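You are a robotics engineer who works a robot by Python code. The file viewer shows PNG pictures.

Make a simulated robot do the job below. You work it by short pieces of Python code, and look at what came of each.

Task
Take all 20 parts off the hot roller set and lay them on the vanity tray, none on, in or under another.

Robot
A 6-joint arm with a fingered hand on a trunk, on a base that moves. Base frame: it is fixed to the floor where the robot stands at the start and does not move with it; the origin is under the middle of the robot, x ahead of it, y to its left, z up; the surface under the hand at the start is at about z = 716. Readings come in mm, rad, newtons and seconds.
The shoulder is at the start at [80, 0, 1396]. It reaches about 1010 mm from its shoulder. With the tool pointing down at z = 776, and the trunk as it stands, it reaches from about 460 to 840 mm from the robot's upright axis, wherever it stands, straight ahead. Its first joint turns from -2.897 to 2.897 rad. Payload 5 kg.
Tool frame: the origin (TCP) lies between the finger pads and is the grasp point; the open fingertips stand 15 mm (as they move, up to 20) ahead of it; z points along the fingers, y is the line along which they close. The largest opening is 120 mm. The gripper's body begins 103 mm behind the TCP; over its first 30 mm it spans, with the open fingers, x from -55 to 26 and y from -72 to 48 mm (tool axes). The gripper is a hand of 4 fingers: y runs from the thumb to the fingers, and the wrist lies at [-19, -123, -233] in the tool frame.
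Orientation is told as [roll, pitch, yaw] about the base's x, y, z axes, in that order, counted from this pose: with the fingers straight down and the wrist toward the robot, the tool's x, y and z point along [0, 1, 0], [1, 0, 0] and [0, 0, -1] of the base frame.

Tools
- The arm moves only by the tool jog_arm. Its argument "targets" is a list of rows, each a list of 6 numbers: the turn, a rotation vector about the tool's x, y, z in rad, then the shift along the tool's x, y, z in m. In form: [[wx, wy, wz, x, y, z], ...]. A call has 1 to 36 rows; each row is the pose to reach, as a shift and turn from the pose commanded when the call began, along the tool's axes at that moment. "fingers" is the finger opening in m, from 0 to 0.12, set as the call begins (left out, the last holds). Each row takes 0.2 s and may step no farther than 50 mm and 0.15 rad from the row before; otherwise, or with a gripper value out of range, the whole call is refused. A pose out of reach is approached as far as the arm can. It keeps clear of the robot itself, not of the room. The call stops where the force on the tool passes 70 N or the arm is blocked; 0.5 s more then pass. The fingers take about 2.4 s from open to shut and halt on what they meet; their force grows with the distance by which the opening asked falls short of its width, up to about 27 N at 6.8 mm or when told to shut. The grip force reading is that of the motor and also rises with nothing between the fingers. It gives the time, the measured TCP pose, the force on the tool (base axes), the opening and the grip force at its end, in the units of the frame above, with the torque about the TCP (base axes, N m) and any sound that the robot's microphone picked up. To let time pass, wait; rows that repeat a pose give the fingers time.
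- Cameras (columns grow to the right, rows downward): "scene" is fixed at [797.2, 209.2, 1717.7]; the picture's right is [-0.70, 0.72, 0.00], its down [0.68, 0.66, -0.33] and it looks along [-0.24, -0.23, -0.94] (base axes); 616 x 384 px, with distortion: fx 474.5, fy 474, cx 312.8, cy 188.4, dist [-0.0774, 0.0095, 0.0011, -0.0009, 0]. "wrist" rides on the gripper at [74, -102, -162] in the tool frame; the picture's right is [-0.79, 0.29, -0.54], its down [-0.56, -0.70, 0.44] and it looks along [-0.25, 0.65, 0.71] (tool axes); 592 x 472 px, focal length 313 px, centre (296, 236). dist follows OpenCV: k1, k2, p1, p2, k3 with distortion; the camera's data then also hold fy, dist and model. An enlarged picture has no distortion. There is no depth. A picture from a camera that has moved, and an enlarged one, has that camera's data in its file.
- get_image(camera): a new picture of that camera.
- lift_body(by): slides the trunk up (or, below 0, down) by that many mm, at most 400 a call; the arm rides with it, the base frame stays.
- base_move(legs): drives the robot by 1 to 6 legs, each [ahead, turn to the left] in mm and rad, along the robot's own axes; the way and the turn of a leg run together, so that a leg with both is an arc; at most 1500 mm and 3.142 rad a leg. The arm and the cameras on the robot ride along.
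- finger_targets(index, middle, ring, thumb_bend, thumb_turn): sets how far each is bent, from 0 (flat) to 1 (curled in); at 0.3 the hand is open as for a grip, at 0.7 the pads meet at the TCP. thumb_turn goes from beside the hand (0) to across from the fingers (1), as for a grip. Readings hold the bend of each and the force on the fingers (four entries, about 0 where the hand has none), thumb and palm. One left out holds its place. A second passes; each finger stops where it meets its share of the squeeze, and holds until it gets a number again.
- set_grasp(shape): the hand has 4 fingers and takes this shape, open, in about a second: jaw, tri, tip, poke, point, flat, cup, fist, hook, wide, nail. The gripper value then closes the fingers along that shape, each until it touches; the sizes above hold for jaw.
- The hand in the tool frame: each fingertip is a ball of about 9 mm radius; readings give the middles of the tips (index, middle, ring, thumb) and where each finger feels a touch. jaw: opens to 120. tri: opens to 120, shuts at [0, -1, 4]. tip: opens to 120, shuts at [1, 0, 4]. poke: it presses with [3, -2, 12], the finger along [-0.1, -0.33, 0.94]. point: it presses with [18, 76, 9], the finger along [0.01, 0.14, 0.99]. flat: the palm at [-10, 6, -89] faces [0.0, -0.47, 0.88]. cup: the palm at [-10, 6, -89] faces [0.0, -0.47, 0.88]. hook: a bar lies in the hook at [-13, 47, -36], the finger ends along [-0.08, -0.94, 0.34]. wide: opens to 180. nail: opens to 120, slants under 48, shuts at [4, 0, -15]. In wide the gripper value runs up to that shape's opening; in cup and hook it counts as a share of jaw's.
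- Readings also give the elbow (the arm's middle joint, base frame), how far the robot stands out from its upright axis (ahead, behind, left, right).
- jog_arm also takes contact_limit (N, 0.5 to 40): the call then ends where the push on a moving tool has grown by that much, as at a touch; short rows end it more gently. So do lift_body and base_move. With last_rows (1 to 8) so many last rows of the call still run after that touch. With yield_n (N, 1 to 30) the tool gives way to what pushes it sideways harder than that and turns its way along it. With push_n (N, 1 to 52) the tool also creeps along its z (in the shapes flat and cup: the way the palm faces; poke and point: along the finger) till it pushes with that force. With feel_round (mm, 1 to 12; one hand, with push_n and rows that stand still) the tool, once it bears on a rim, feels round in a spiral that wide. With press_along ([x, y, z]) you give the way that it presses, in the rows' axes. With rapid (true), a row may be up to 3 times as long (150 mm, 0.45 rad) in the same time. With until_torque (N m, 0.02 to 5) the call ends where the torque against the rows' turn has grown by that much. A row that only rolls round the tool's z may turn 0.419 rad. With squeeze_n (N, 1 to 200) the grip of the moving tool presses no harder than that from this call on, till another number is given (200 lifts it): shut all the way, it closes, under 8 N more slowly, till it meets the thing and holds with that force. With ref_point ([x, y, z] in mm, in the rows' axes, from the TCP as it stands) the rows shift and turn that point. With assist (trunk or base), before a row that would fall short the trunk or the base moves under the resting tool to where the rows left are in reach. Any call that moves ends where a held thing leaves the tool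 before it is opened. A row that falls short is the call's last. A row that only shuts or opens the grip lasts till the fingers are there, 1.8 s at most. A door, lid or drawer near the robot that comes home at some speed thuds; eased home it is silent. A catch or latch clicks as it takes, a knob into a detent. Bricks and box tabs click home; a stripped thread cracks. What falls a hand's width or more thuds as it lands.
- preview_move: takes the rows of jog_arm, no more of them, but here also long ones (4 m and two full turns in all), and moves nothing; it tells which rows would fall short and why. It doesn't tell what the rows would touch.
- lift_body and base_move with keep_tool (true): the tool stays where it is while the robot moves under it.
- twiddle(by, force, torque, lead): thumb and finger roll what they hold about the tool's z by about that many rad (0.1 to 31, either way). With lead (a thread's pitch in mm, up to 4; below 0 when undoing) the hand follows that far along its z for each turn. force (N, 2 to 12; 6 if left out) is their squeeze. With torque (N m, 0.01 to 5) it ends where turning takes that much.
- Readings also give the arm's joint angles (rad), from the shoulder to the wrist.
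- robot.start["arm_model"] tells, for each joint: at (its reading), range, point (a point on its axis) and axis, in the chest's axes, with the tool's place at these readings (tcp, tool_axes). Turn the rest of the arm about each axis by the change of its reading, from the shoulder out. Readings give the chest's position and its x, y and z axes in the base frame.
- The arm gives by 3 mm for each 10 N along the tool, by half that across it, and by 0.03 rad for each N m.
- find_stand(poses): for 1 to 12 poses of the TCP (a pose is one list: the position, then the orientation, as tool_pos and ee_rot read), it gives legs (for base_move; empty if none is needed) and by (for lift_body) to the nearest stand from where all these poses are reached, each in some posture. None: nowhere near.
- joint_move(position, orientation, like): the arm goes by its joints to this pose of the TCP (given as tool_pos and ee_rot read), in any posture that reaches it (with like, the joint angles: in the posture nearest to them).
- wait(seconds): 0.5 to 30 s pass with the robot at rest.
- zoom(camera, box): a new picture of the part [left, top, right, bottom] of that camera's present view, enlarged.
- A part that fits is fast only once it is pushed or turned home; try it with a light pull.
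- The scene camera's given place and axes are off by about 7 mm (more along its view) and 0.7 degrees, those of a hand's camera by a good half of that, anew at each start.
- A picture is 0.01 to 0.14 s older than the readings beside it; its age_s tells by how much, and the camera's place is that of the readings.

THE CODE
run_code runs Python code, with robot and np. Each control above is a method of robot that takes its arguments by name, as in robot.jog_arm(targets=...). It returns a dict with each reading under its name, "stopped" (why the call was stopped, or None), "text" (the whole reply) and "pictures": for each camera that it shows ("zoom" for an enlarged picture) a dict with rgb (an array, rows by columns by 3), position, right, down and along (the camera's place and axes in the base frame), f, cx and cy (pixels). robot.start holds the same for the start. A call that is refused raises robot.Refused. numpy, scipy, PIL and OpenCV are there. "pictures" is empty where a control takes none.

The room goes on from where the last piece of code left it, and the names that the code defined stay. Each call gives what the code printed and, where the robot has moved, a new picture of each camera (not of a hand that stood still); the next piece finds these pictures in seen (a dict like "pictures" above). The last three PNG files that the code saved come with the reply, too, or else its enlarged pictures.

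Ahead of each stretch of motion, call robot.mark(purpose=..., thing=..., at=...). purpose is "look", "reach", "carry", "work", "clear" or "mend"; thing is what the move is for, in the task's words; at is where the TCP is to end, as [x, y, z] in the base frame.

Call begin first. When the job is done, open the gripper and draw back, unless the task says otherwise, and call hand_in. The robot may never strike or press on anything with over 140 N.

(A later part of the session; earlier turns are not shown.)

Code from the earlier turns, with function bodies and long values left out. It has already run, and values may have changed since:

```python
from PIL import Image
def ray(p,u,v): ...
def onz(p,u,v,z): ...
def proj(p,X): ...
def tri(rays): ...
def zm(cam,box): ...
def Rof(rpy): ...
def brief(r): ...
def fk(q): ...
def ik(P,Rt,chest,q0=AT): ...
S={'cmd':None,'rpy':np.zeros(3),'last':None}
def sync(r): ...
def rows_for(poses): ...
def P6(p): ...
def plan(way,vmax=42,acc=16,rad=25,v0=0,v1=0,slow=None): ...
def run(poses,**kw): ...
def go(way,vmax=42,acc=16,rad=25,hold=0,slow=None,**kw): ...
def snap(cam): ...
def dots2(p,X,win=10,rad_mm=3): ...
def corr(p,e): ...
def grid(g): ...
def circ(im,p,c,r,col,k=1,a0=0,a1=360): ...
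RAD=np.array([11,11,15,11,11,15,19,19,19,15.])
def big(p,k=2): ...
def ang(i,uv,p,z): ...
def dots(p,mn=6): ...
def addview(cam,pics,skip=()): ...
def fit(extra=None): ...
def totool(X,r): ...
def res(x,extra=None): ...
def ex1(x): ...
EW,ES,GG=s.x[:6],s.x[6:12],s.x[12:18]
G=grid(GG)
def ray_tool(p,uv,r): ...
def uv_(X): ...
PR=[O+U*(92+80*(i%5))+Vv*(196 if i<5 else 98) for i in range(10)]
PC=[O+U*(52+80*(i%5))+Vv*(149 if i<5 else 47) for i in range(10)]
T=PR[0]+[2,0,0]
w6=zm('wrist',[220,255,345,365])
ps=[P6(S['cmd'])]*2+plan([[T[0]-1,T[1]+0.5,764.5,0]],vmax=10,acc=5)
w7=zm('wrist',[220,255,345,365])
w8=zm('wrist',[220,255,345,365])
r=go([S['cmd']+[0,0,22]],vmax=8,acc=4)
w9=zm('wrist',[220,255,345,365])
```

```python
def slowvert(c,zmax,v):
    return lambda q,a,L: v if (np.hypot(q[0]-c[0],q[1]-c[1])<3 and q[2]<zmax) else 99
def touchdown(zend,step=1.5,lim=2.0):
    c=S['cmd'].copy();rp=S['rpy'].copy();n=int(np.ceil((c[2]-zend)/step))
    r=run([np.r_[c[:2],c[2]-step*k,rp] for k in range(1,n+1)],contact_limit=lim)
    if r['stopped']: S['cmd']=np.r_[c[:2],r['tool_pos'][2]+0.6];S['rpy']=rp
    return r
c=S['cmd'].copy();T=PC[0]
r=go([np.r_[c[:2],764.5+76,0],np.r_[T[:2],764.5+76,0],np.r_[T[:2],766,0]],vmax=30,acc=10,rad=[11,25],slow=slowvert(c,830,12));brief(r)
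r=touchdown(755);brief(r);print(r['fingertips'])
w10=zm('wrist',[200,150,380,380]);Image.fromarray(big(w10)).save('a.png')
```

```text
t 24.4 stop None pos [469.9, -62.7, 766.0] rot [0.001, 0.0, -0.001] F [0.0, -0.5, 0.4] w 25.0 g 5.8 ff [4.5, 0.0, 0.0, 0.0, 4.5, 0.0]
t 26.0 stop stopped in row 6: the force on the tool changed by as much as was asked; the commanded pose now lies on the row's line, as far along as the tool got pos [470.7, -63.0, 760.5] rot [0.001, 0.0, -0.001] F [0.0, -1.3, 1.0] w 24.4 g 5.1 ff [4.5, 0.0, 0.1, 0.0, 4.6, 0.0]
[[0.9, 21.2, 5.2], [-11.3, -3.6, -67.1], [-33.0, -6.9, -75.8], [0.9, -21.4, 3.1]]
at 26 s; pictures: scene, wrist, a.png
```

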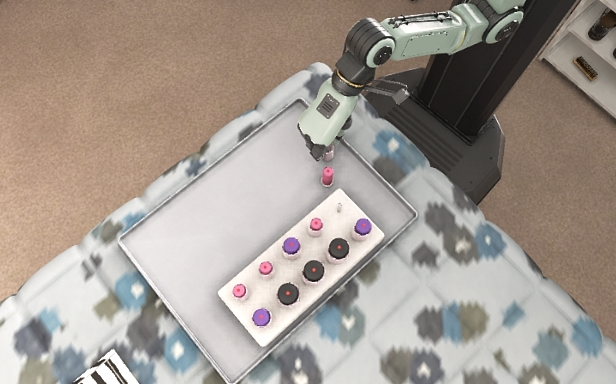

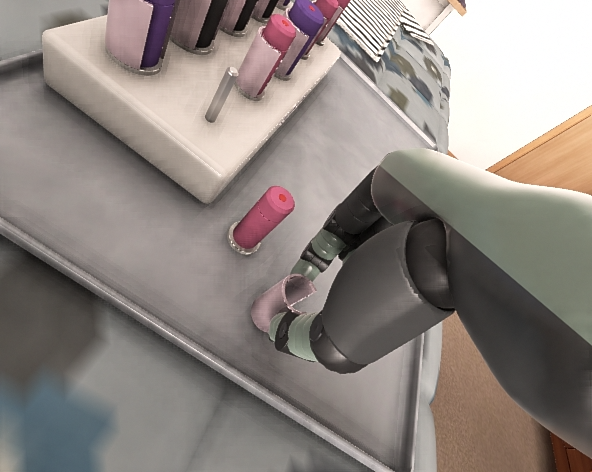

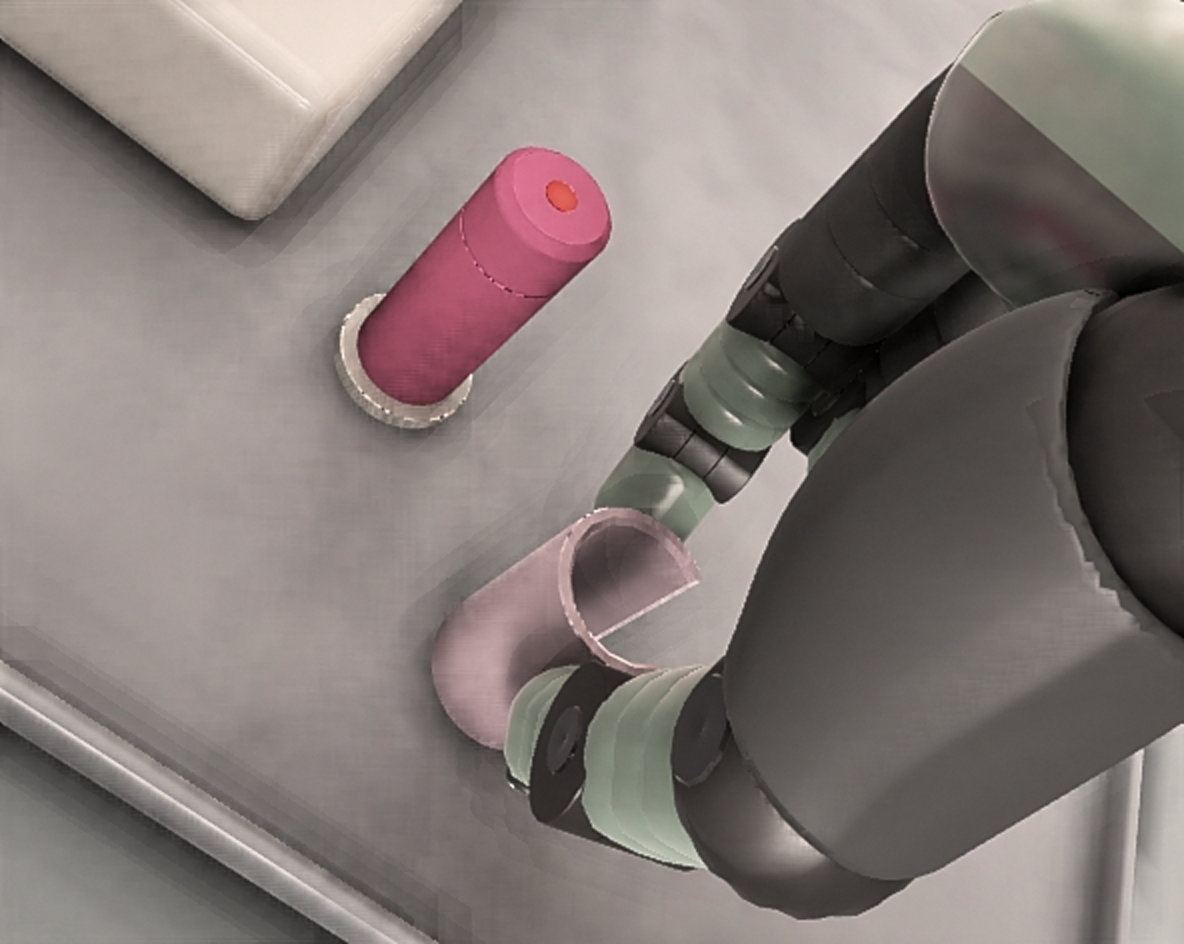

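```python
NAME=['pink','pink','purple','pink','pink','purple','black','black','black','purple']
FLOOR=720.5
GP=G+np.array([-1.6,0.9,0])
OBST={}
for i in range(1,10): OBST['r%d'%i]=(GP[i,:2],RAD[i],825.5);OBST['c%d'%i]=(GP[i,:2],RAD[i]+3,810.5)
for i in range(10): OBST['p%d'%i]=(GP[i,:2],4,806)
OBST['r0']=(PR[0][:2],11,783.5);OBST['c0']=(PC[0][:2],14,765.5)
def handpts(w):
    yi=w/2+8.5;yt=-(w/2+9.5)
    ch=[([(0,yi,4.5),(0,yi+8.5,-8.5),(2,yi+26,-27)],9.3),([(0,yt,3.5),(0,yt-7,-14.5),(0,yt-11,-51)],10),([(-12,0,-55),(-16,42,-28)],10),([(-33,-6,-65),(-40,33,-28)],10)]
    P=[];Rr=[]
    for c,rr in ch:
        c=np.array(c,float)
        for a,b in zip(c[:-1],c[1:]):
            for t in np.linspace(0,1,6): P.append(a+(b-a)*t);Rr.append(rr)
    return np.array(P),np.array(Rr)
def clearance(ps,w,skip=(),held=None):
    P,Rr=handpts(w);ps=[np.r_[S['cmd'],S['rpy']]]+list(ps);best={}
    for a,b in zip(ps[:-1],ps[1:]):
        for t in np.linspace(0,1,6):
            p=a+(b-a)*t;X=p[:3]+P@Rof(p[3:]).T
            for k,(c,rad,top) in OBST.items():
                if k in skip: continue
                dr=np.maximum(np.hypot(X[:,0]-c[0],X[:,1]-c[1])-rad,0);dz=np.maximum(X[:,2]-top,0)
                d=(np.hypot(dr,dz)-Rr).min();best[k]=min(best.get(k,99),d)
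                if held is not None:
                    dr=np.hypot(p[0]-c[0],p[1]-c[1])-rad-held[0];dz=p[2]-held[1]-top
                    best['H'+k]=min(best.get('H'+k,99),max(dr,dz))
    return sorted([(round(float(v),1),k) for k,v in best.items()])[:4]
ZG=823.2
def tooloff(yaw,dy=-1.0,dx=0.3): return (Rof([0,0,yaw])@np.array([dx,dy,0]))[:2]
def dot_check(Xexp,box=[255,255,345,345]):
    p=zm('wrist',box);q=corr(p,EW);o=dots2(q,[Xexp],win=12)
    if 0 in o: return p,(onz(q,o[0][0],o[0][1],Xexp[2])-Xexp)[:2]
    return p,None
def reach_roller(i,yaw,w,dry=False):
    c=S['cmd'].copy();T=GP[i,:2]-tooloff(yaw)
    ps=[np.r_[c,S['rpy']]]*2+plan([np.r_[c[:2],822,S['rpy'][2]],np.r_[T,858,yaw],np.r_[T,ZG,yaw]],vmax=42,acc=12,rad=[36,17],slow=slowvert(T,845,10))
    cl=clearance(ps,w*1000);print('reach',i,len(ps),cl)
    if dry: return
    assert cl[0][0]>1.0
    robot.mark(purpose='clear',thing='clip',at=[float(c[0]),float(c[1]),float(c[2]+25)])
    k=next(j for j,p in enumerate(ps) if p[2]>c[2]+22)
    robot.mark(purpose='reach',thing=NAME[i]+' roller',at=[float(T[0]),float(T[1]),ZG])
    r=run(ps,fingers=w);brief(r)
    p,d=dot_check(G[i]);print('dot off',d,'tcp off',(np.array(r['tool_pos'])-S['cmd']))
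    return r,p,d
r,p,d=reach_roller(1,0.0,0.038)
Image.fromarray(big(p)).save('a.png')
```

```text
reach 1 14 [(4.1, 'r2'), (4.2, 'c0'), (6.3, 'c1'), (6.5, 'r1')]
t 30.3 stop None pos [623.0, 48.4, 821.5] rot [0.001, 0.0, -0.001] F [-0.3, 0.2, -1.3] w 36.1 g 0.0 ff [0.1, 0.0, 0.0, 0.0, 0.0, 0.0]
dot off [ 0.913 -0.03 ] tcp off [ 0.061 -0.607 -1.7  ]
at 30 s; pictures: scene, wrist, a.png
```

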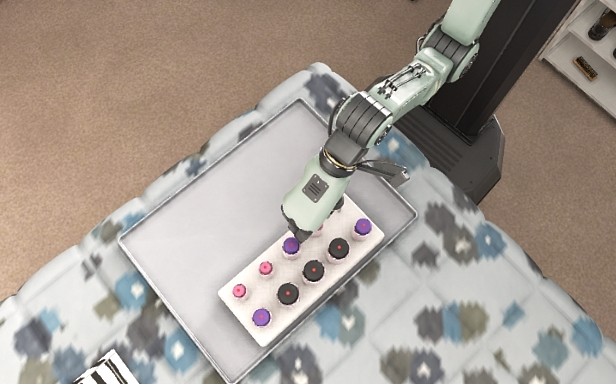

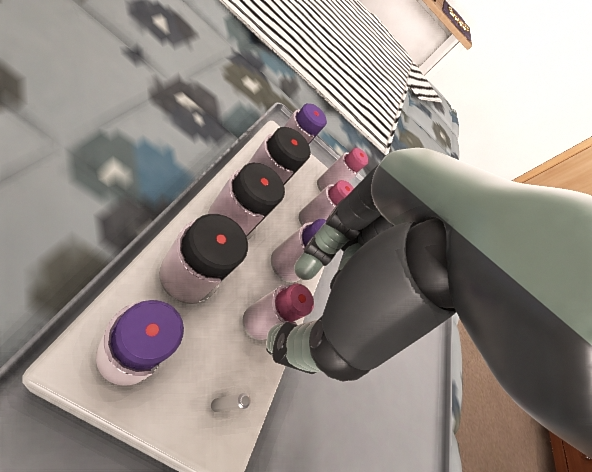

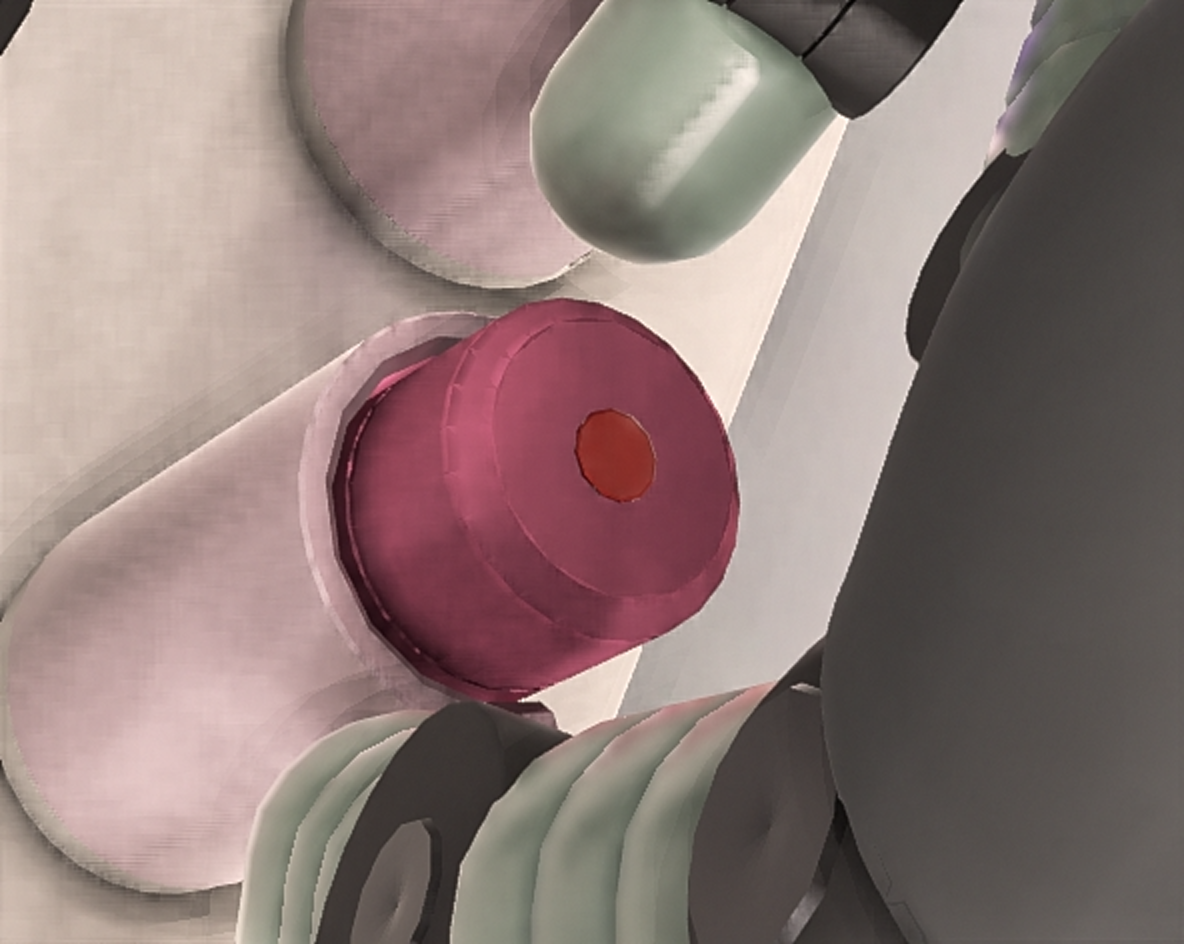

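```python
def touchdown(zend,step=1.5,lim=2.0):
    c=S['cmd'].copy();rp=S['rpy'].copy();n=int(np.ceil((c[2]-zend)/step))
    r=run([np.r_[c[:2],c[2]-step*k,rp] for k in range(1,n+1)],contact_limit=lim)
    if r['stopped']: S['cmd']=np.r_[c[:2],r['tool_pos'][2]];S['rpy']=rp
    return r
def touchline(r): return [l for l in r['text'].split('\n') if l.startswith('touch')]
def gripmid(r):
    f=np.array(r['fingertips']);return (f[0]+f[3])/2,np.linalg.norm(f[0]-f[3])-18
def pinch(D,sq):
    r=go([S['cmd']],fingers=0.0,squeeze_n=sq);brief(r);m,w=gripmid(r);print('  mid',m,'gap',round(w,1),touchline(r))
    assert abs(w-D)<5.5 and min(r['finger forces'][0],r['finger forces'][4])>1.5,'grip?'
    return r
def carry_pair(i,yaw2=0.0):
    c=S['cmd'].copy();y0=S['rpy'][2];T=PR[i][:2]-tooloff(yaw2)
    zt=c[2]+64;zl=c[2]-42.3
    ps=plan([np.r_[c[:2],zt,y0],np.r_[T,zt,yaw2],np.r_[T,zl+4,yaw2]],vmax=36,acc=10,rad=[11,40 if i>=5 else 25],slow=slowvert(c,c[2]+52,13))
    cl=clearance(ps,2*RAD[i],skip=('r%d'%i,'c%d'%i,'p%d'%i),held=(RAD[i]+3,60));print('carry',i,len(ps),cl);assert cl[0][0]>1.0
    robot.mark(purpose='carry',thing=NAME[i]+' roller with its clip',at=[float(T[0]),float(T[1]),float(zl)])
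    r=run(ps);brief(r);assert not r['stopped'] and r['finger forces'][0]>1.5
    r=touchdown(zl-5);brief(r);print('  ',gripmid(r),touchline(r));assert r['stopped']
    OBST['r%d'%i]=(PR[i][:2],RAD[i],783.5);OBST['c%d'%i]=(PR[i][:2],RAD[i]+3,768.5)
    return r
S['cmd'][2]-=1.2
r=pinch(22,6)
r=carry_pair(1)
p=zm('wrist',[220,255,345,365]);Image.fromarray(big(p)).save('a.png')
```

```text
t 31.6 stop None pos [623.1, 48.3, 822.0] rot [0.001, -0.001, -0.001] F [0.0, 0.0, 2.5] w 21.4 g 4.8 ff [4.5, 0.0, 0.0, 0.1, 3.9, 0.1]
  mid [ 1.65 -3.65  3.7 ] gap 20.3 ['touch: [[1.6, 9.6, 8.6], -, -, [0.0, -15.2, 6.6]]']
carry 1 12 [(9.0, 'r2'), (16.2, 'c2'), (28.6, 'Hc6'), (30.3, 'p2')]
t 34.4 stop None pos [595.5, -23.6, 783.6] rot [0.001, 0.002, -0.001] F [-0.3, 0.1, 0.0] w 18.9 g 6.0 ff [5.0, 0.1, 0.0, 0.1, 5.1, 0.0]
t 35.8 stop stopped in row 4: the force on the tool changed by as much as was asked; the commanded pose now lies on the row's line, as far along as the tool got pos [593.3, -25.8, 780.6] rot [0.001, 0.0, -0.001] F [-0.7, -1.1, 0.4] w 18.9 g 6.0 ff [5.0, 0.0, 0.1, 0.0, 5.3, 0.0]
   (array([ 0.6 , -2.95,  4.4 ]), np.float64(18.651466546374373)) ['touch: [[1.1, 10.0, 5.2], -, -, [1.0, -13.1, 3.8]]']
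at 36 s; pictures: scene, wrist, a.png
```

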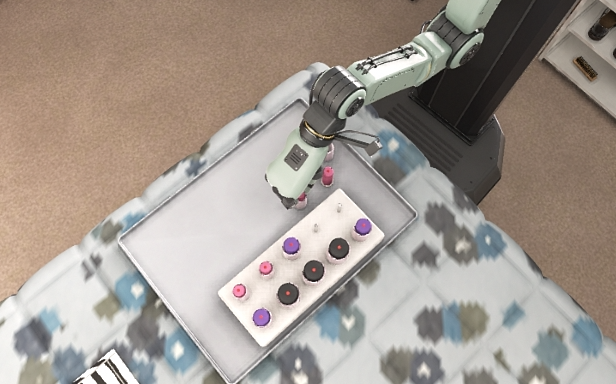

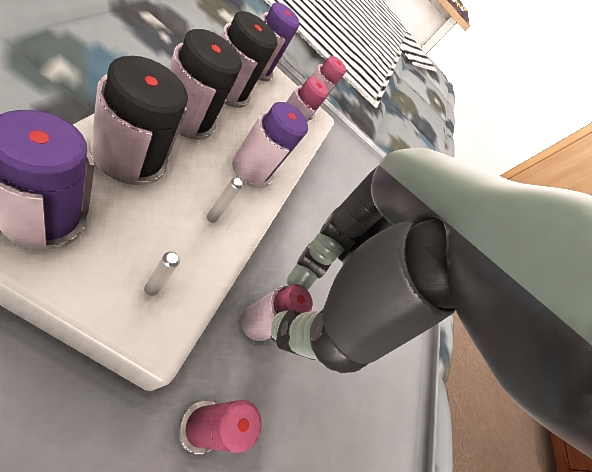

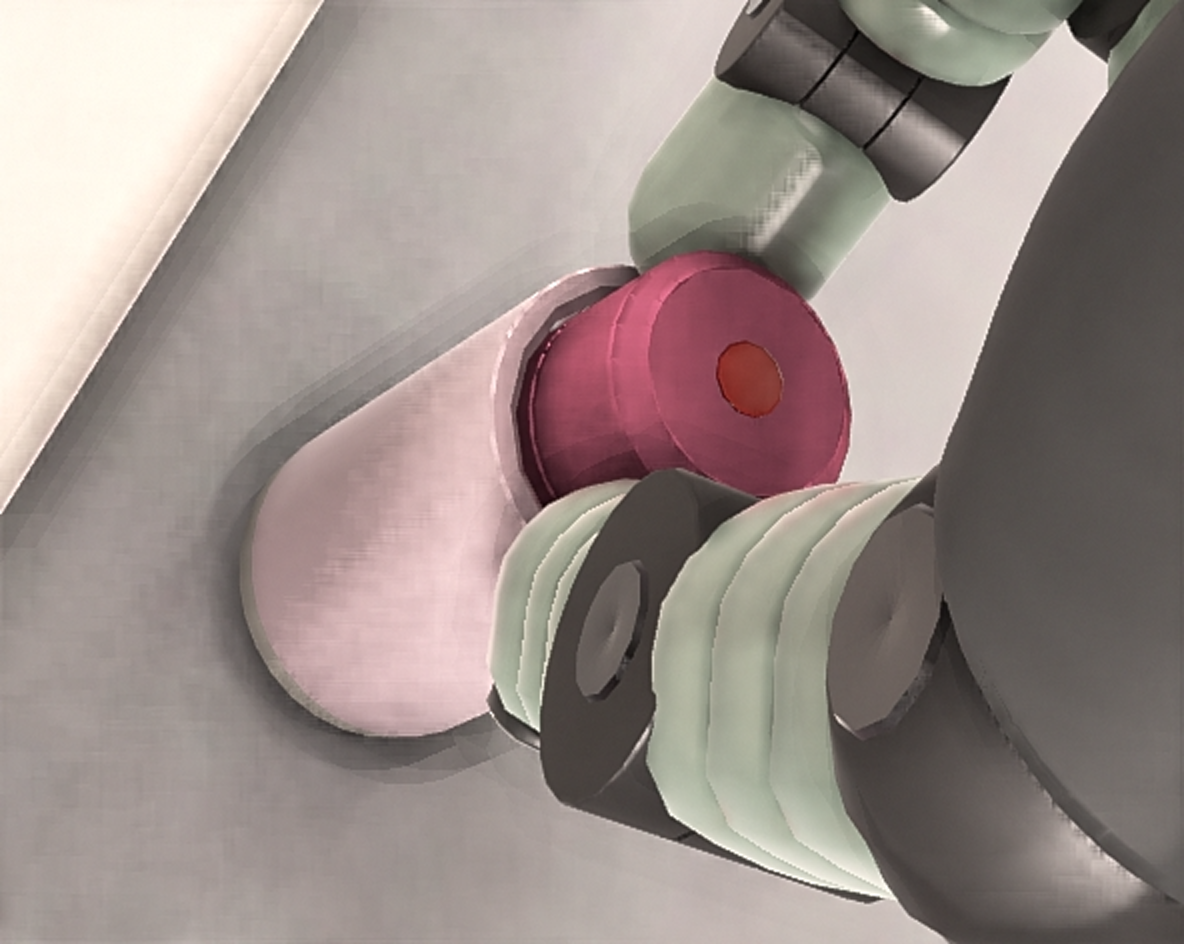

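```python
GP=GP+np.array([-0.8,0.3,0]);ZG=823.8
for i in range(2,10): OBST['r%d'%i]=(GP[i,:2],RAD[i],826.5);OBST['c%d'%i]=(GP[i,:2],RAD[i]+3,811.5)
def objmid(r):
    import re
    t=touchline(r)
    m,_=gripmid(r)
    try:
        v=re.findall(r'\[([-\d\., ]+)\]',t[0]);v=np.array([[float(a) for a in s.split(',')] for s in v])
        if len(v)==2: m=(m+v.mean(0))/2
    except Exception: pass
    return m
def reach_clip(i):
    r=S['last'];c=S['cmd'].copy();yaw=S['rpy'][2];m=objmid(r)
    T=c[:2]+tooloff(yaw,m[1]+0.4,(m[0]-0.3)*0.7);w=2*RAD[i]+6+13
    z=c[2]-16.0
    ps=[np.r_[c,S['rpy']]]*2+plan([np.r_[T,z,yaw]],vmax=10,acc=5)
    cl=clearance(ps,w,skip=('r%d'%i,'c%d'%i));print('regrip',i,cl);assert cl[0][0]>1.0
    robot.mark(purpose='reach',thing='clip of the '+NAME[i]+' roller',at=[float(T[0]),float(T[1]),float(z)])
    r=run(ps,fingers=w/1000);brief(r);assert max(r['finger forces'])<1.0,'touch'
    return r
def carry_clip(i,yaw2=None):
    c=S['cmd'].copy();y0=S['rpy'][2];yaw2=y0 if yaw2 is None else yaw2;T=PC[i][:2]-tooloff(yaw2,0)
    zt=c[2]+77;zl=c[2]-3.3
    ps=plan([np.r_[c[:2],zt,y0],np.r_[T,zt,yaw2],np.r_[T,zl+4,yaw2]],vmax=30,acc=8,rad=[11,25],slow=slowvert(c,c[2]+66,12))
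    cl=clearance(ps,2*RAD[i]+6,skip=('r%d'%i,'c%d'%i),held=(RAD[i]+3,41));print('carry clip',i,len(ps),cl);assert cl[0][0]>1.0
    robot.mark(purpose='carry',thing='clip of the '+NAME[i]+' roller',at=[float(T[0]),float(T[1]),float(zl)])
    r=run(ps);brief(r);assert not r['stopped'] and r['finger forces'][0]>1.5
    r=touchdown(zl-5);brief(r);print('  ',gripmid(r),touchline(r));assert r['stopped']
    OBST['c%d'%i]=(PC[i][:2],RAD[i]+3,765.5)
    return r
r=reach_clip(1)
r=pinch(28,5)
p=zm('wrist',[220,255,345,365]);Image.fromarray(big(p)).save('a.png')
r=carry_clip(1)
```

```text
regrip 1 [(20.7, 'r0'), (50.2, 'c2'), (53.2, 'r2'), (61.4, 'p1')]
t 38.3 stop None pos [592.0, -25.3, 764.0] rot [0.001, 0.0, -0.001] F [0.2, 0.0, -0.2] w 43.2 g 0.0 ff [0.1, 0.0, 0.1, 0.0, 0.0, 0.0]
t 40.0 stop None pos [591.8, -25.4, 764.3] rot [0.001, 0.0, -0.001] F [-1.1, 0.6, 0.1] w 24.4 g 5.3 ff [4.8, 0.0, 0.0, 0.0, 4.9, 0.0]
  mid [ 0.35 -2.65  4.3 ] gap 24.7 ['touch: [[0.0, 12.2, 5.0], -, -, [0.6, -17.2, 3.7]]']
carry clip 1 13 [(27.1, 'r0'), (28.4, 'c0'), (36.0, 'Hr0'), (52.0, 'Hc0')]
t 43.1 stop None pos [549.5, -70.2, 764.1] rot [0.001, 0.0, -0.001] F [-0.2, 0.3, 0.0] w 22.4 g 4.7 ff [4.6, 0.0, 0.1, 0.0, 4.7, 0.0]
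t 44.7 stop stopped in row 6: the force on the tool changed by as much as was asked; the commanded pose now lies on the row's line, as far along as the tool got pos [551.3, -69.6, 760.2] rot [0.001, 0.0, -0.001] F [-0.6, 0.1, 0.2] w 22.4 g 5.4 ff [4.9, 0.0, 0.0, 0.1, 4.7, 0.0]
   (array([ 1.75, -2.15,  4.55]), np.float64(25.716701613914104)) ['touch: [[2.0, 12.3, 4.8], -, -, [1.9, -16.2, 3.6]]']
at 45 s; pictures: scene, wrist, a.png
```

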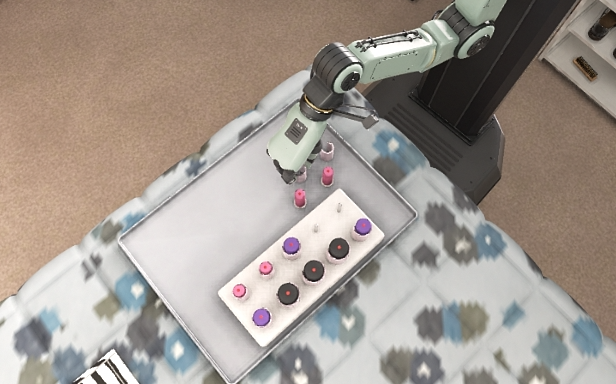

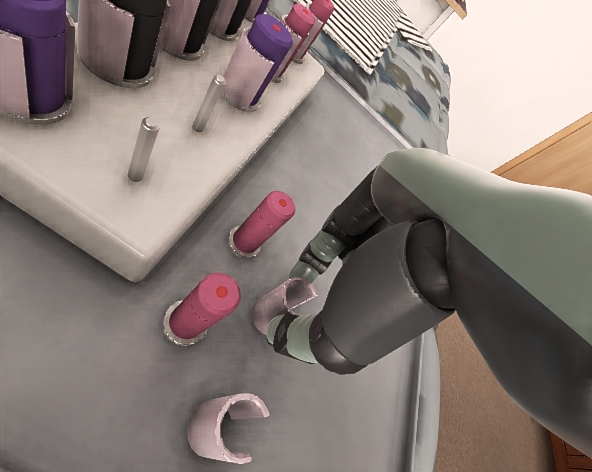

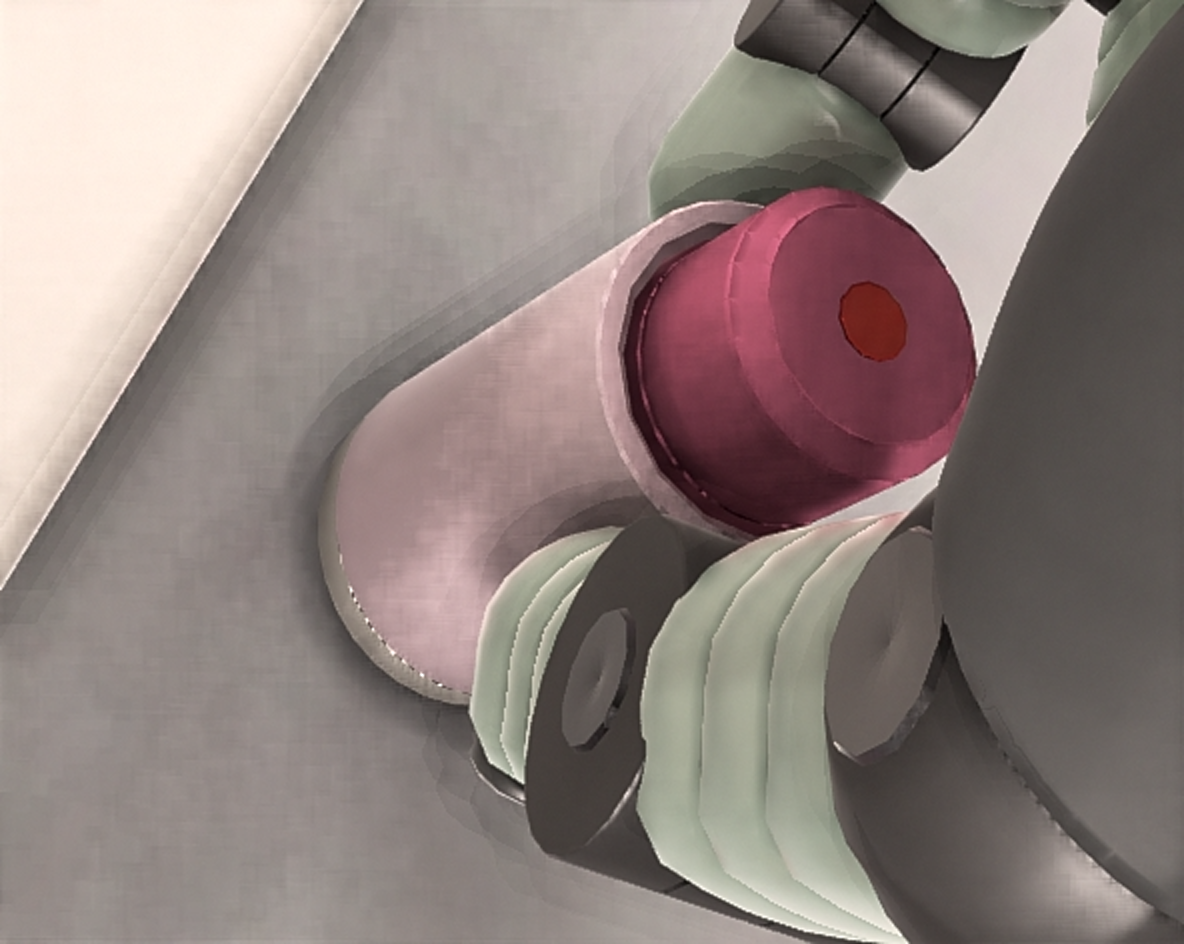

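```python
r,p,d=reach_roller(2,0.0,0.044)
assert max(r['finger forces'])<1.0 and (d is None or np.abs(d).max()<3)
r=pinch(30,6)
p=zm('wrist',[220,255,345,365]);Image.fromarray(big(p)).save('a.png')
r=carry_pair(2)
r=reach_clip(2)
r=pinch(36,5)
p=zm('wrist',[220,255,345,365]);Image.fromarray(big(p)).save('b.png')
```

```text
reach 2 13 [(4.6, 'r3'), (5.3, 'c2'), (5.5, 'r2'), (7.2, 'c1')]
t 48.8 stop None pos [685.7, 46.0, 822.5] rot [0.001, 0.0, -0.001] F [-0.7, -0.6, -0.8] w 42.5 g 0.0 ff [0.1, 0.0, 0.1, 0.0, 0.1, 0.0]
dot off [-0.764  0.986] tcp off [-0.503  1.306 -1.3  ]
t 50.3 stop None pos [685.7, 46.0, 822.7] rot [0.001, 0.0, -0.001] F [-0.9, -0.3, 0.5] w 24.0 g 6.1 ff [5.3, 0.0, 0.0, 0.0, 5.4, 0.0]
  mid [ 0.5 -1.8  4.2] gap 26.6 ['touch: [[0.6, 13.2, 5.5], -, -, [-0.6, -16.7, 5.0]]']
carry 2 12 [(9.7, 'r3'), (16.6, 'c3'), (24.6, 'Hc7'), (27.6, 'Hr7')]
t 53.2 stop None pos [675.2, -30.5, 785.6] rot [0.001, 0.0, -0.001] F [0.9, 0.5, -0.3] w 23.9 g 3.3 ff [3.4, 0.1, 0.0, 0.0, 3.5, 0.0]
t 54.8 stop stopped in row 6: the force on the tool changed by as much as was asked; the commanded pose now lies on the row's line, as far along as the tool got pos [674.3, -31.2, 780.2] rot [0.001, 0.0, -0.001] F [0.7, 0.0, -0.1] w 24.2 g 3.5 ff [3.7, 0.0, 0.0, 0.1, 3.7, 0.0]
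   (array([ 0.35, -1.65,  4.75]), np.float64(26.91091181439095)) ['touch: [[0.0, 14.8, 6.1], -, -, [-0.7, -15.7, 4.8]]']
regrip 2 [(18.0, 'r1'), (48.4, 'c3'), (51.4, 'r3'), (58.3, 'p3')]
t 57.6 stop None pos [673.5, -30.9, 763.8] rot [0.001, 0.0, -0.001] F [-0.6, 0.3, -0.3] w 47.6 g 0.1 ff [0.1, 0.0, 0.1, 0.0, 0.0, 0.0]
t 58.9 stop None pos [673.5, -30.9, 764.0] rot [0.001, 0.0, -0.001] F [0.2, -0.4, -0.4] w 31.1 g 5.2 ff [5.3, 0.0, 0.0, 0.0, 5.3, 0.1]
  mid [ 0.6  -2.55  4.4 ] gap 33.1 ['touch: [[1.0, 15.9, 5.1], -, -, [-0.1, -19.4, 3.3]]']
at 59 s; pictures: scene, wrist, a.png, b.png
```

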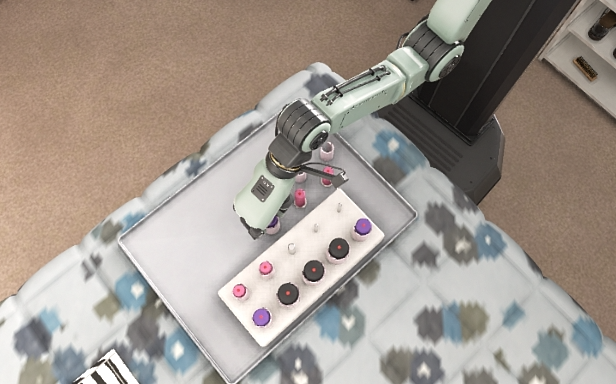

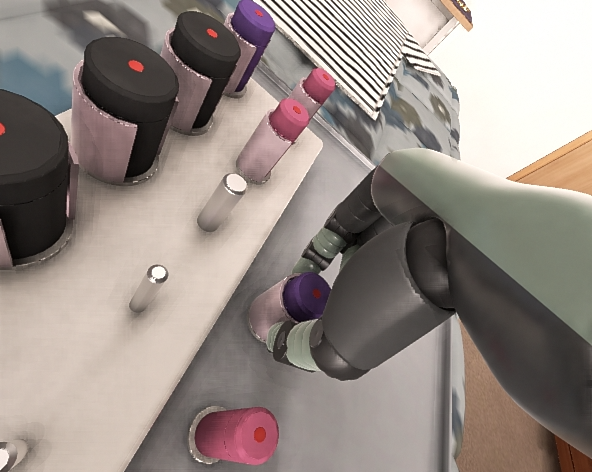

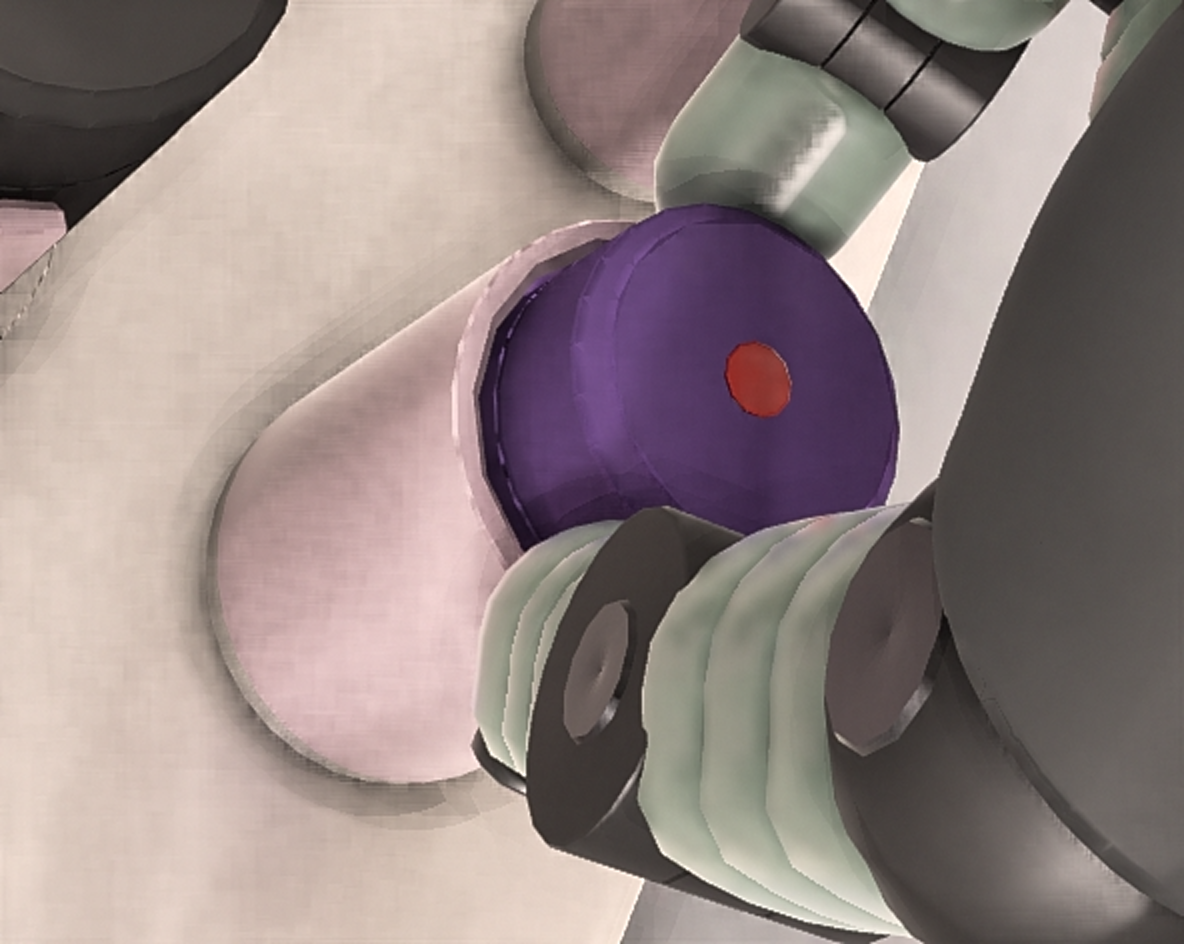

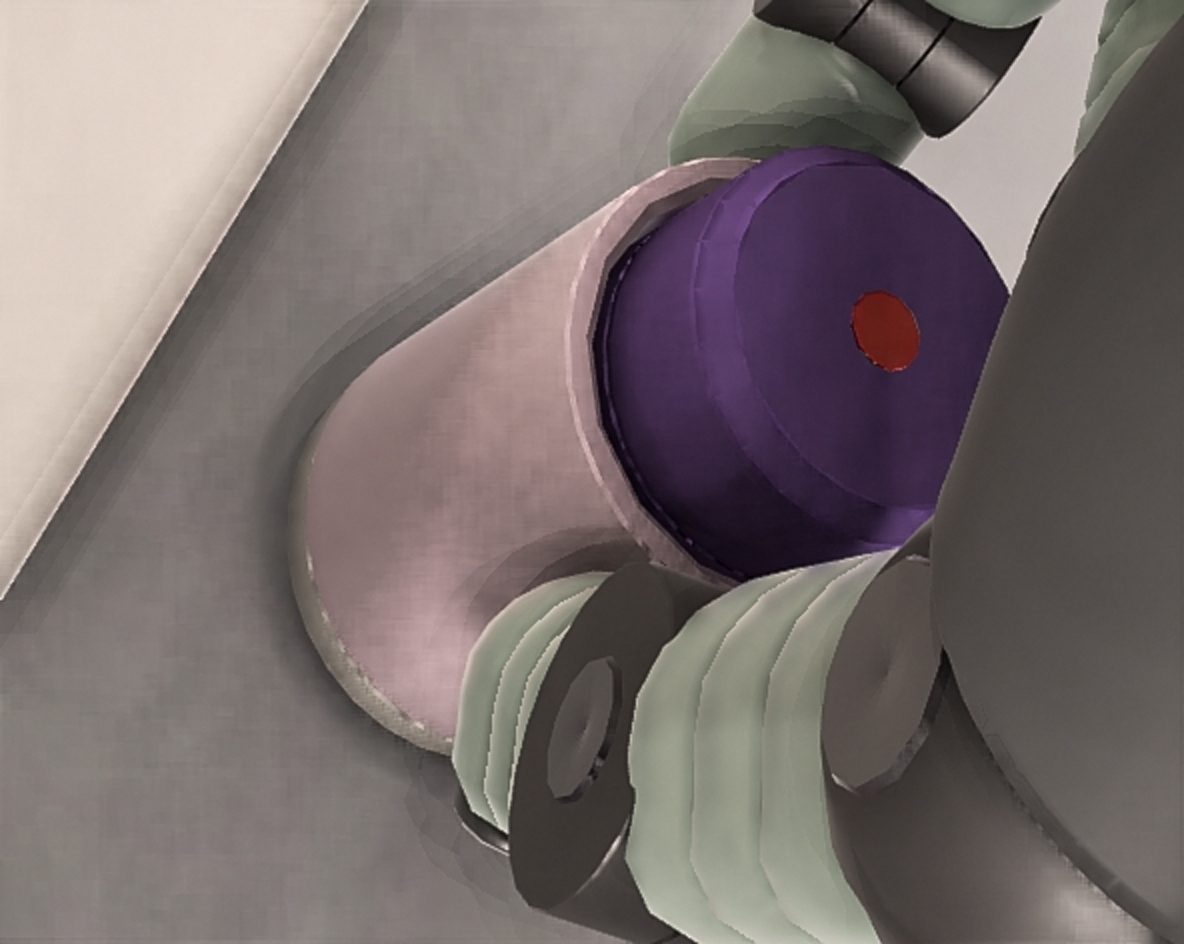

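```python
def check_standing(i):
    """is the bare roller's dot where it was set, at full height?"""
    p=zm('wrist',[200,130,380,290]);q=corr(p,EW);X=np.r_[PR[i][:2],782]
    o=dots2(q,[X],win=12)
    d=(onz(q,o[0][0],o[0][1],782)-X)[:2] if 0 in o else None
    print('roller',i,'dot off',d);return d
r=carry_clip(2);assert check_standing(2) is not None
r,p,d=reach_roller(3,0.0,0.046)
assert max(r['finger forces'])<1.0 and (d is None or np.abs(d).max()<3)
r=pinch(22,7)
r=carry_pair(3)
r=reach_clip(3)
r=pinch(28,5)
p=zm('wrist',[220,255,345,365]);Image.fromarray(big(p)).save('b.png')
r=carry_clip(3);check_standing(3)
```

```text
carry clip 2 13 [(24.4, 'r1'), (24.6, 'c1'), (32.2, 'Hr1'), (48.0, 'Hc1')]
t 62.0 stop None pos [629.9, -73.8, 763.8] rot [0.001, 0.0, -0.001] F [0.3, 0.0, -0.5] w 30.2 g 5.1 ff [4.8, 0.0, 0.0, 0.0, 4.9, 0.0]
t 63.7 stop stopped in row 6: the force on the tool changed by as much as was asked; the commanded pose now lies on the row's line, as far along as the tool got pos [631.0, -75.0, 760.3] rot [0.001, 0.0, -0.001] F [0.6, 0.6, 0.7] w 30.2 g 5.3 ff [5.2, 0.0, 0.0, 0.0, 5.1, 0.0]
   (array([ 0.6 , -2.55,  4.4 ]), np.float64(33.12895461477772)) ['touch: [[0.5, 16.9, 5.6], -, -, [0.0, -19.7, 4.7]]']
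roller 2 dot off [ 0.017 -2.792]
reach 3 13 [(3.9, 'r4'), (4.2, 'c2'), (9.6, 'c3'), (9.9, 'c4')]
t 67.8 stop None pos [750.3, 41.7, 822.5] rot [0.001, 0.0, -0.001] F [0.3, -0.4, -0.1] w 43.5 g 0.1 ff [0.0, 0.0, 0.0, 0.0, 0.1, 0.0]
dot off [-0.341 -1.015] tcp off [ 0.032  1.619 -1.3  ]
t 69.5 stop None pos [750.5, 41.6, 822.9] rot [0.001, -0.001, -0.001] F [0.5, 0.4, 1.0] w 13.1 g 7.7 ff [8.1, 0.0, 0.1, 0.1, 7.2, 0.0]
  mid [ 0.6 -3.3  4.8] gap 17.1 ['touch: [[0.9, 8.5, 6.6], -, -, [-0.3, -13.4, 4.7]]']
carry 3 12 [(12.6, 'r4'), (19.9, 'c4'), (28.6, 'Hc8'), (31.6, 'Hr8')]
t 72.4 stop None pos [752.9, -37.7, 784.4] rot [0.001, 0.0, -0.001] F [0.0, 0.3, -0.1] w 12.1 g 7.2 ff [7.6, 0.1, 0.1, 0.0, 7.7, 0.0]
t 73.9 stop stopped in row 5: the force on the tool changed by as much as was asked; the commanded pose now lies on the row's line, as far along as the tool got pos [755.9, -37.4, 780.4] rot [0.001, 0.0, -0.001] F [0.5, 0.4, 1.1] w 12.1 g 7.3 ff [7.6, 0.0, 0.0, 0.0, 7.7, 0.0]
   (array([ 1.  , -3.45,  5.3 ]), np.float64(17.314161465338515)) ['touch: [[0.8, 8.8, 6.1], -, -, [-0.1, -13.8, 4.5]]']
regrip 3 [(16.0, 'r2'), (47.8, 'c4'), (50.8, 'r4'), (57.6, 'p4')]
t 76.5 stop None pos [751.8, -37.3, 764.0] rot [0.001, 0.0, -0.001] F [0.0, 0.7, 0.1] w 41.0 g 0.1 ff [0.0, 0.1, 0.1, 0.0, 0.0, 0.0]
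t 78.0 stop None pos [751.8, -37.4, 764.3] rot [0.001, 0.0, -0.001] F [0.1, -0.1, 0.2] w 20.4 g 5.6 ff [5.2, 0.0, 0.0, 0.0, 5.2, 0.0]
  mid [ 0.15 -2.4   4.75] gap 25.4 ['touch: [[0.6, 14.0, 5.5], -, -, [0.2, -16.0, 3.6]]']
carry clip 3 13 [(22.4, 'r2'), (24.7, 'c2'), (31.9, 'Hr2'), (48.0, 'Hc2')]
t 80.9 stop None pos [710.1, -81.6, 765.2] rot [0.001, 0.0, -0.001] F [-0.4, -0.8, -0.1] w 21.8 g 5.1 ff [5.2, 0.0, 0.0, 0.1, 5.2, 0.0]
t 82.5 stop stopped in row 5: the force on the tool changed by as much as was asked; the commanded pose now lies on the row's line, as far along as the tool got pos [709.9, -80.1, 761.0] rot [0.001, 0.0, -0.001] F [-0.3, 0.1, 0.5] w 22.3 g 4.8 ff [5.4, 0.0, 0.0, 0.0, 5.3, 0.0]
   (array([ 0.4 , -2.25,  4.05]), np.float64(25.140931839727344)) ['touch: [[1.6, 12.9, 4.3], -, -, [0.1, -15.3, 2.8]]']
roller 3 dot off [-3.125 -0.884]
at 82 s; pictures: scene, wrist, b.png
```

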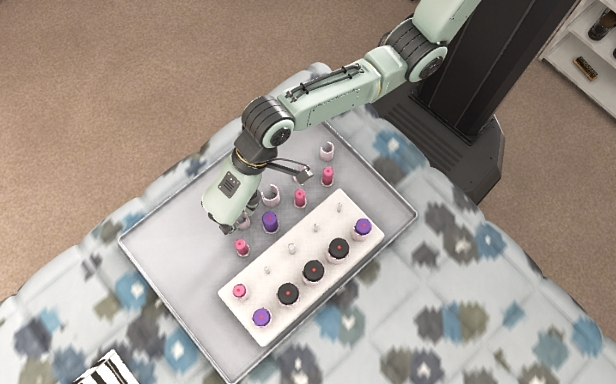

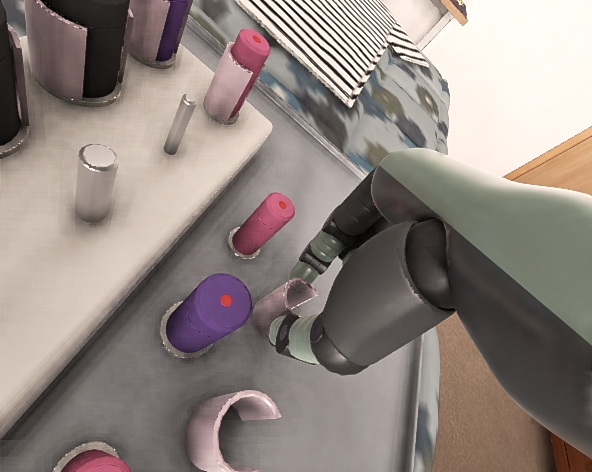

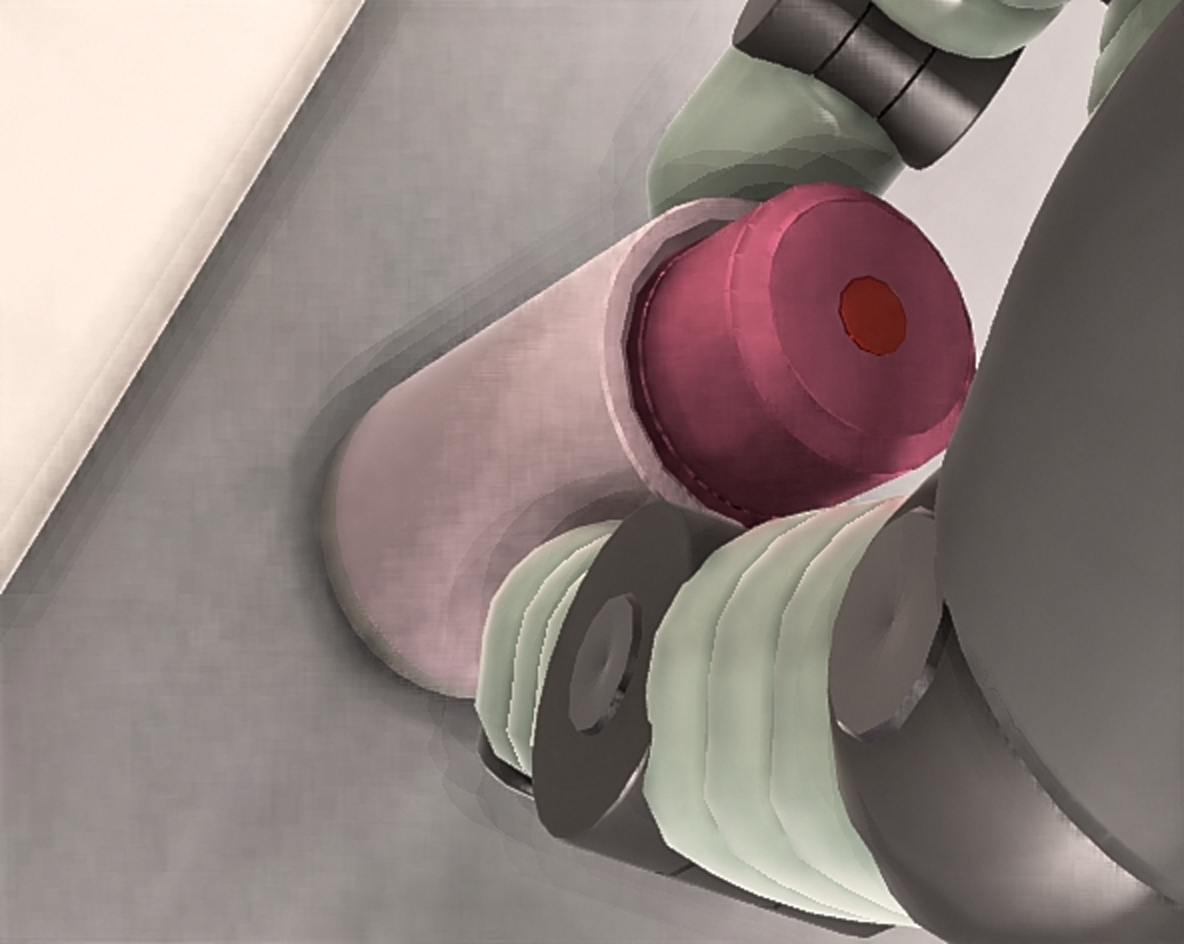

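```python
r,p,d=reach_roller(4,0.0,0.040)
assert max(r['finger forces'])<1.0 and (d is None or np.abs(d).max()<3)
r=pinch(21,6)
r=carry_pair(4)
r=reach_clip(4)
r=pinch(28,5)
r=carry_clip(4);check_standing(4)
for yaw in (0.2,0.3,0.4): reach_roller(5,yaw,0.042,dry=True)
for P in [GP[5]*[1,1,0]+[0,0,890],GP[9]*[1,1,0]+[0,0,823],GP[9]*[1,1,0]+[0,0,890]]:
    qq,e=ik(P,Rof([0,0,0.35]),np.array([0.8,0,1297.4]));print(P,qq,round(e,1))
```

```text
reach 4 13 [(5.2, 'c3'), (7.0, 'c4'), (7.5, 'r4'), (17.6, 'c2')]
t 86.5 stop None pos [814.3, 35.9, 822.1] rot [0.001, 0.0, -0.001] F [-0.3, -0.2, -0.2] w 41.8 g 0.1 ff [0.0, 0.1, 0.1, 0.1, 0.0, 0.0]
dot off [-1.41   0.152] tcp off [-0.032  0.432 -1.7  ]
t 88.6 stop None pos [813.9, 37.5, 823.5] rot [0.001, 0.0, -0.001] F [-0.4, 0.2, 0.8] w 18.7 g 6.3 ff [5.4, 0.0, 0.0, 0.0, 5.4, 0.0]
  mid [ 0.75 -1.9   4.15] gap 18.1 ['touch: [[0.8, 9.8, 4.4], -, -, [0.9, -12.4, 4.3]]']
carry 4 12 [(32.5, 'p3'), (32.6, 'Hc9'), (35.6, 'Hr9'), (35.7, 'r3')]
t 91.4 stop None pos [834.3, -42.9, 785.7] rot [0.001, 0.0, -0.001] F [-0.3, 0.7, -0.4] w 18.6 g 6.1 ff [5.2, 0.1, 0.0, 0.0, 5.3, 0.1]
t 93.0 stop stopped in row 6: the force on the tool changed by as much as was asked; the commanded pose now lies on the row's line, as far along as the tool got pos [834.0, -42.2, 780.7] rot [0.001, 0.0, -0.001] F [-0.3, -0.8, -0.5] w 18.7 g 5.8 ff [5.5, 0.0, 0.0, 0.0, 5.5, 0.1]
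   (array([ 0.75, -1.9 ,  4.15]), np.float64(18.110109387815484)) ['touch: [[1.9, 9.5, 5.5], -, -, [0.5, -11.9, 4.8]]']
regrip 4 [(21.4, 'r3'), (64.9, 'p4'), (71.3, 'c3'), (78.9, 'p3')]
t 95.6 stop None pos [832.6, -42.5, 763.5] rot [0.001, 0.0, -0.001] F [-0.2, 0.3, -0.1] w 40.7 g 0.0 ff [0.0, 0.0, 0.1, 0.0, 0.0, 0.0]
t 97.1 stop None pos [832.3, -42.5, 765.2] rot [0.001, 0.0, -0.001] F [0.9, 0.5, -0.4] w 21.5 g 5.3 ff [5.1, 0.1, 0.0, 0.0, 5.0, 0.1]
  mid [ 0.55 -1.45  4.75] gap 24.5 ['touch: [[1.0, 12.8, 4.9], -, -, [-0.7, -15.5, 4.6]]']
carry clip 4 13 [(27.8, 'r3'), (28.5, 'c3'), (36.1, 'Hr3'), (52.0, 'Hc3')]
t 100.1 stop None pos [790.3, -86.8, 764.8] rot [0.001, 0.002, -0.001] F [0.0, 0.9, -0.6] w 23.0 g 5.2 ff [5.2, 0.1, 0.1, 0.0, 5.1, 0.0]
t 101.8 stop stopped in row 6: the force on the tool changed by as much as was asked; the commanded pose now lies on the row's line, as far along as the tool got pos [790.4, -84.9, 759.8] rot [0.001, 0.0, -0.001] F [-0.2, 0.1, 1.7] w 23.2 g 4.9 ff [5.5, 0.0, 0.1, 0.1, 5.3, 0.0]
   (array([ 0.5 , -2.3 ,  4.75]), np.float64(26.226349611967755)) ['touch: [[0.8, 12.7, 4.8], -, -, [-1.0, -16.4, 3.2]]']
roller 4 dot off [ 0.801 -2.294]
reach 5 16 [(1.8, 'r6'), (4.5, 'c5'), (4.5, 'r5'), (6.2, 'c4')]
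reach 5 17 [(4.1, 'r6'), (4.5, 'c5'), (4.5, 'r5'), (6.2, 'c4')]
reach 5 17 [(4.5, 'c5'), (4.5, 'r5'), (6.2, 'c4'), (6.9, 'r6')]
[561.695 118.377 890.   ] [-0.155  0.186  0.     2.19   0.118 -1.739 -0.137] 0.0
[817.952  99.925 823.   ] [-0.063  0.696  0.     1.123  0.184 -1.199 -0.299] 0.0
[817.952  99.925 890.   ] [-0.063  0.739  0.     1.244  0.175 -1.36  -0.268] 0.0
at 102 s; pictures: scene, wrist, 108_zoom.png, 116_zoom.png
```

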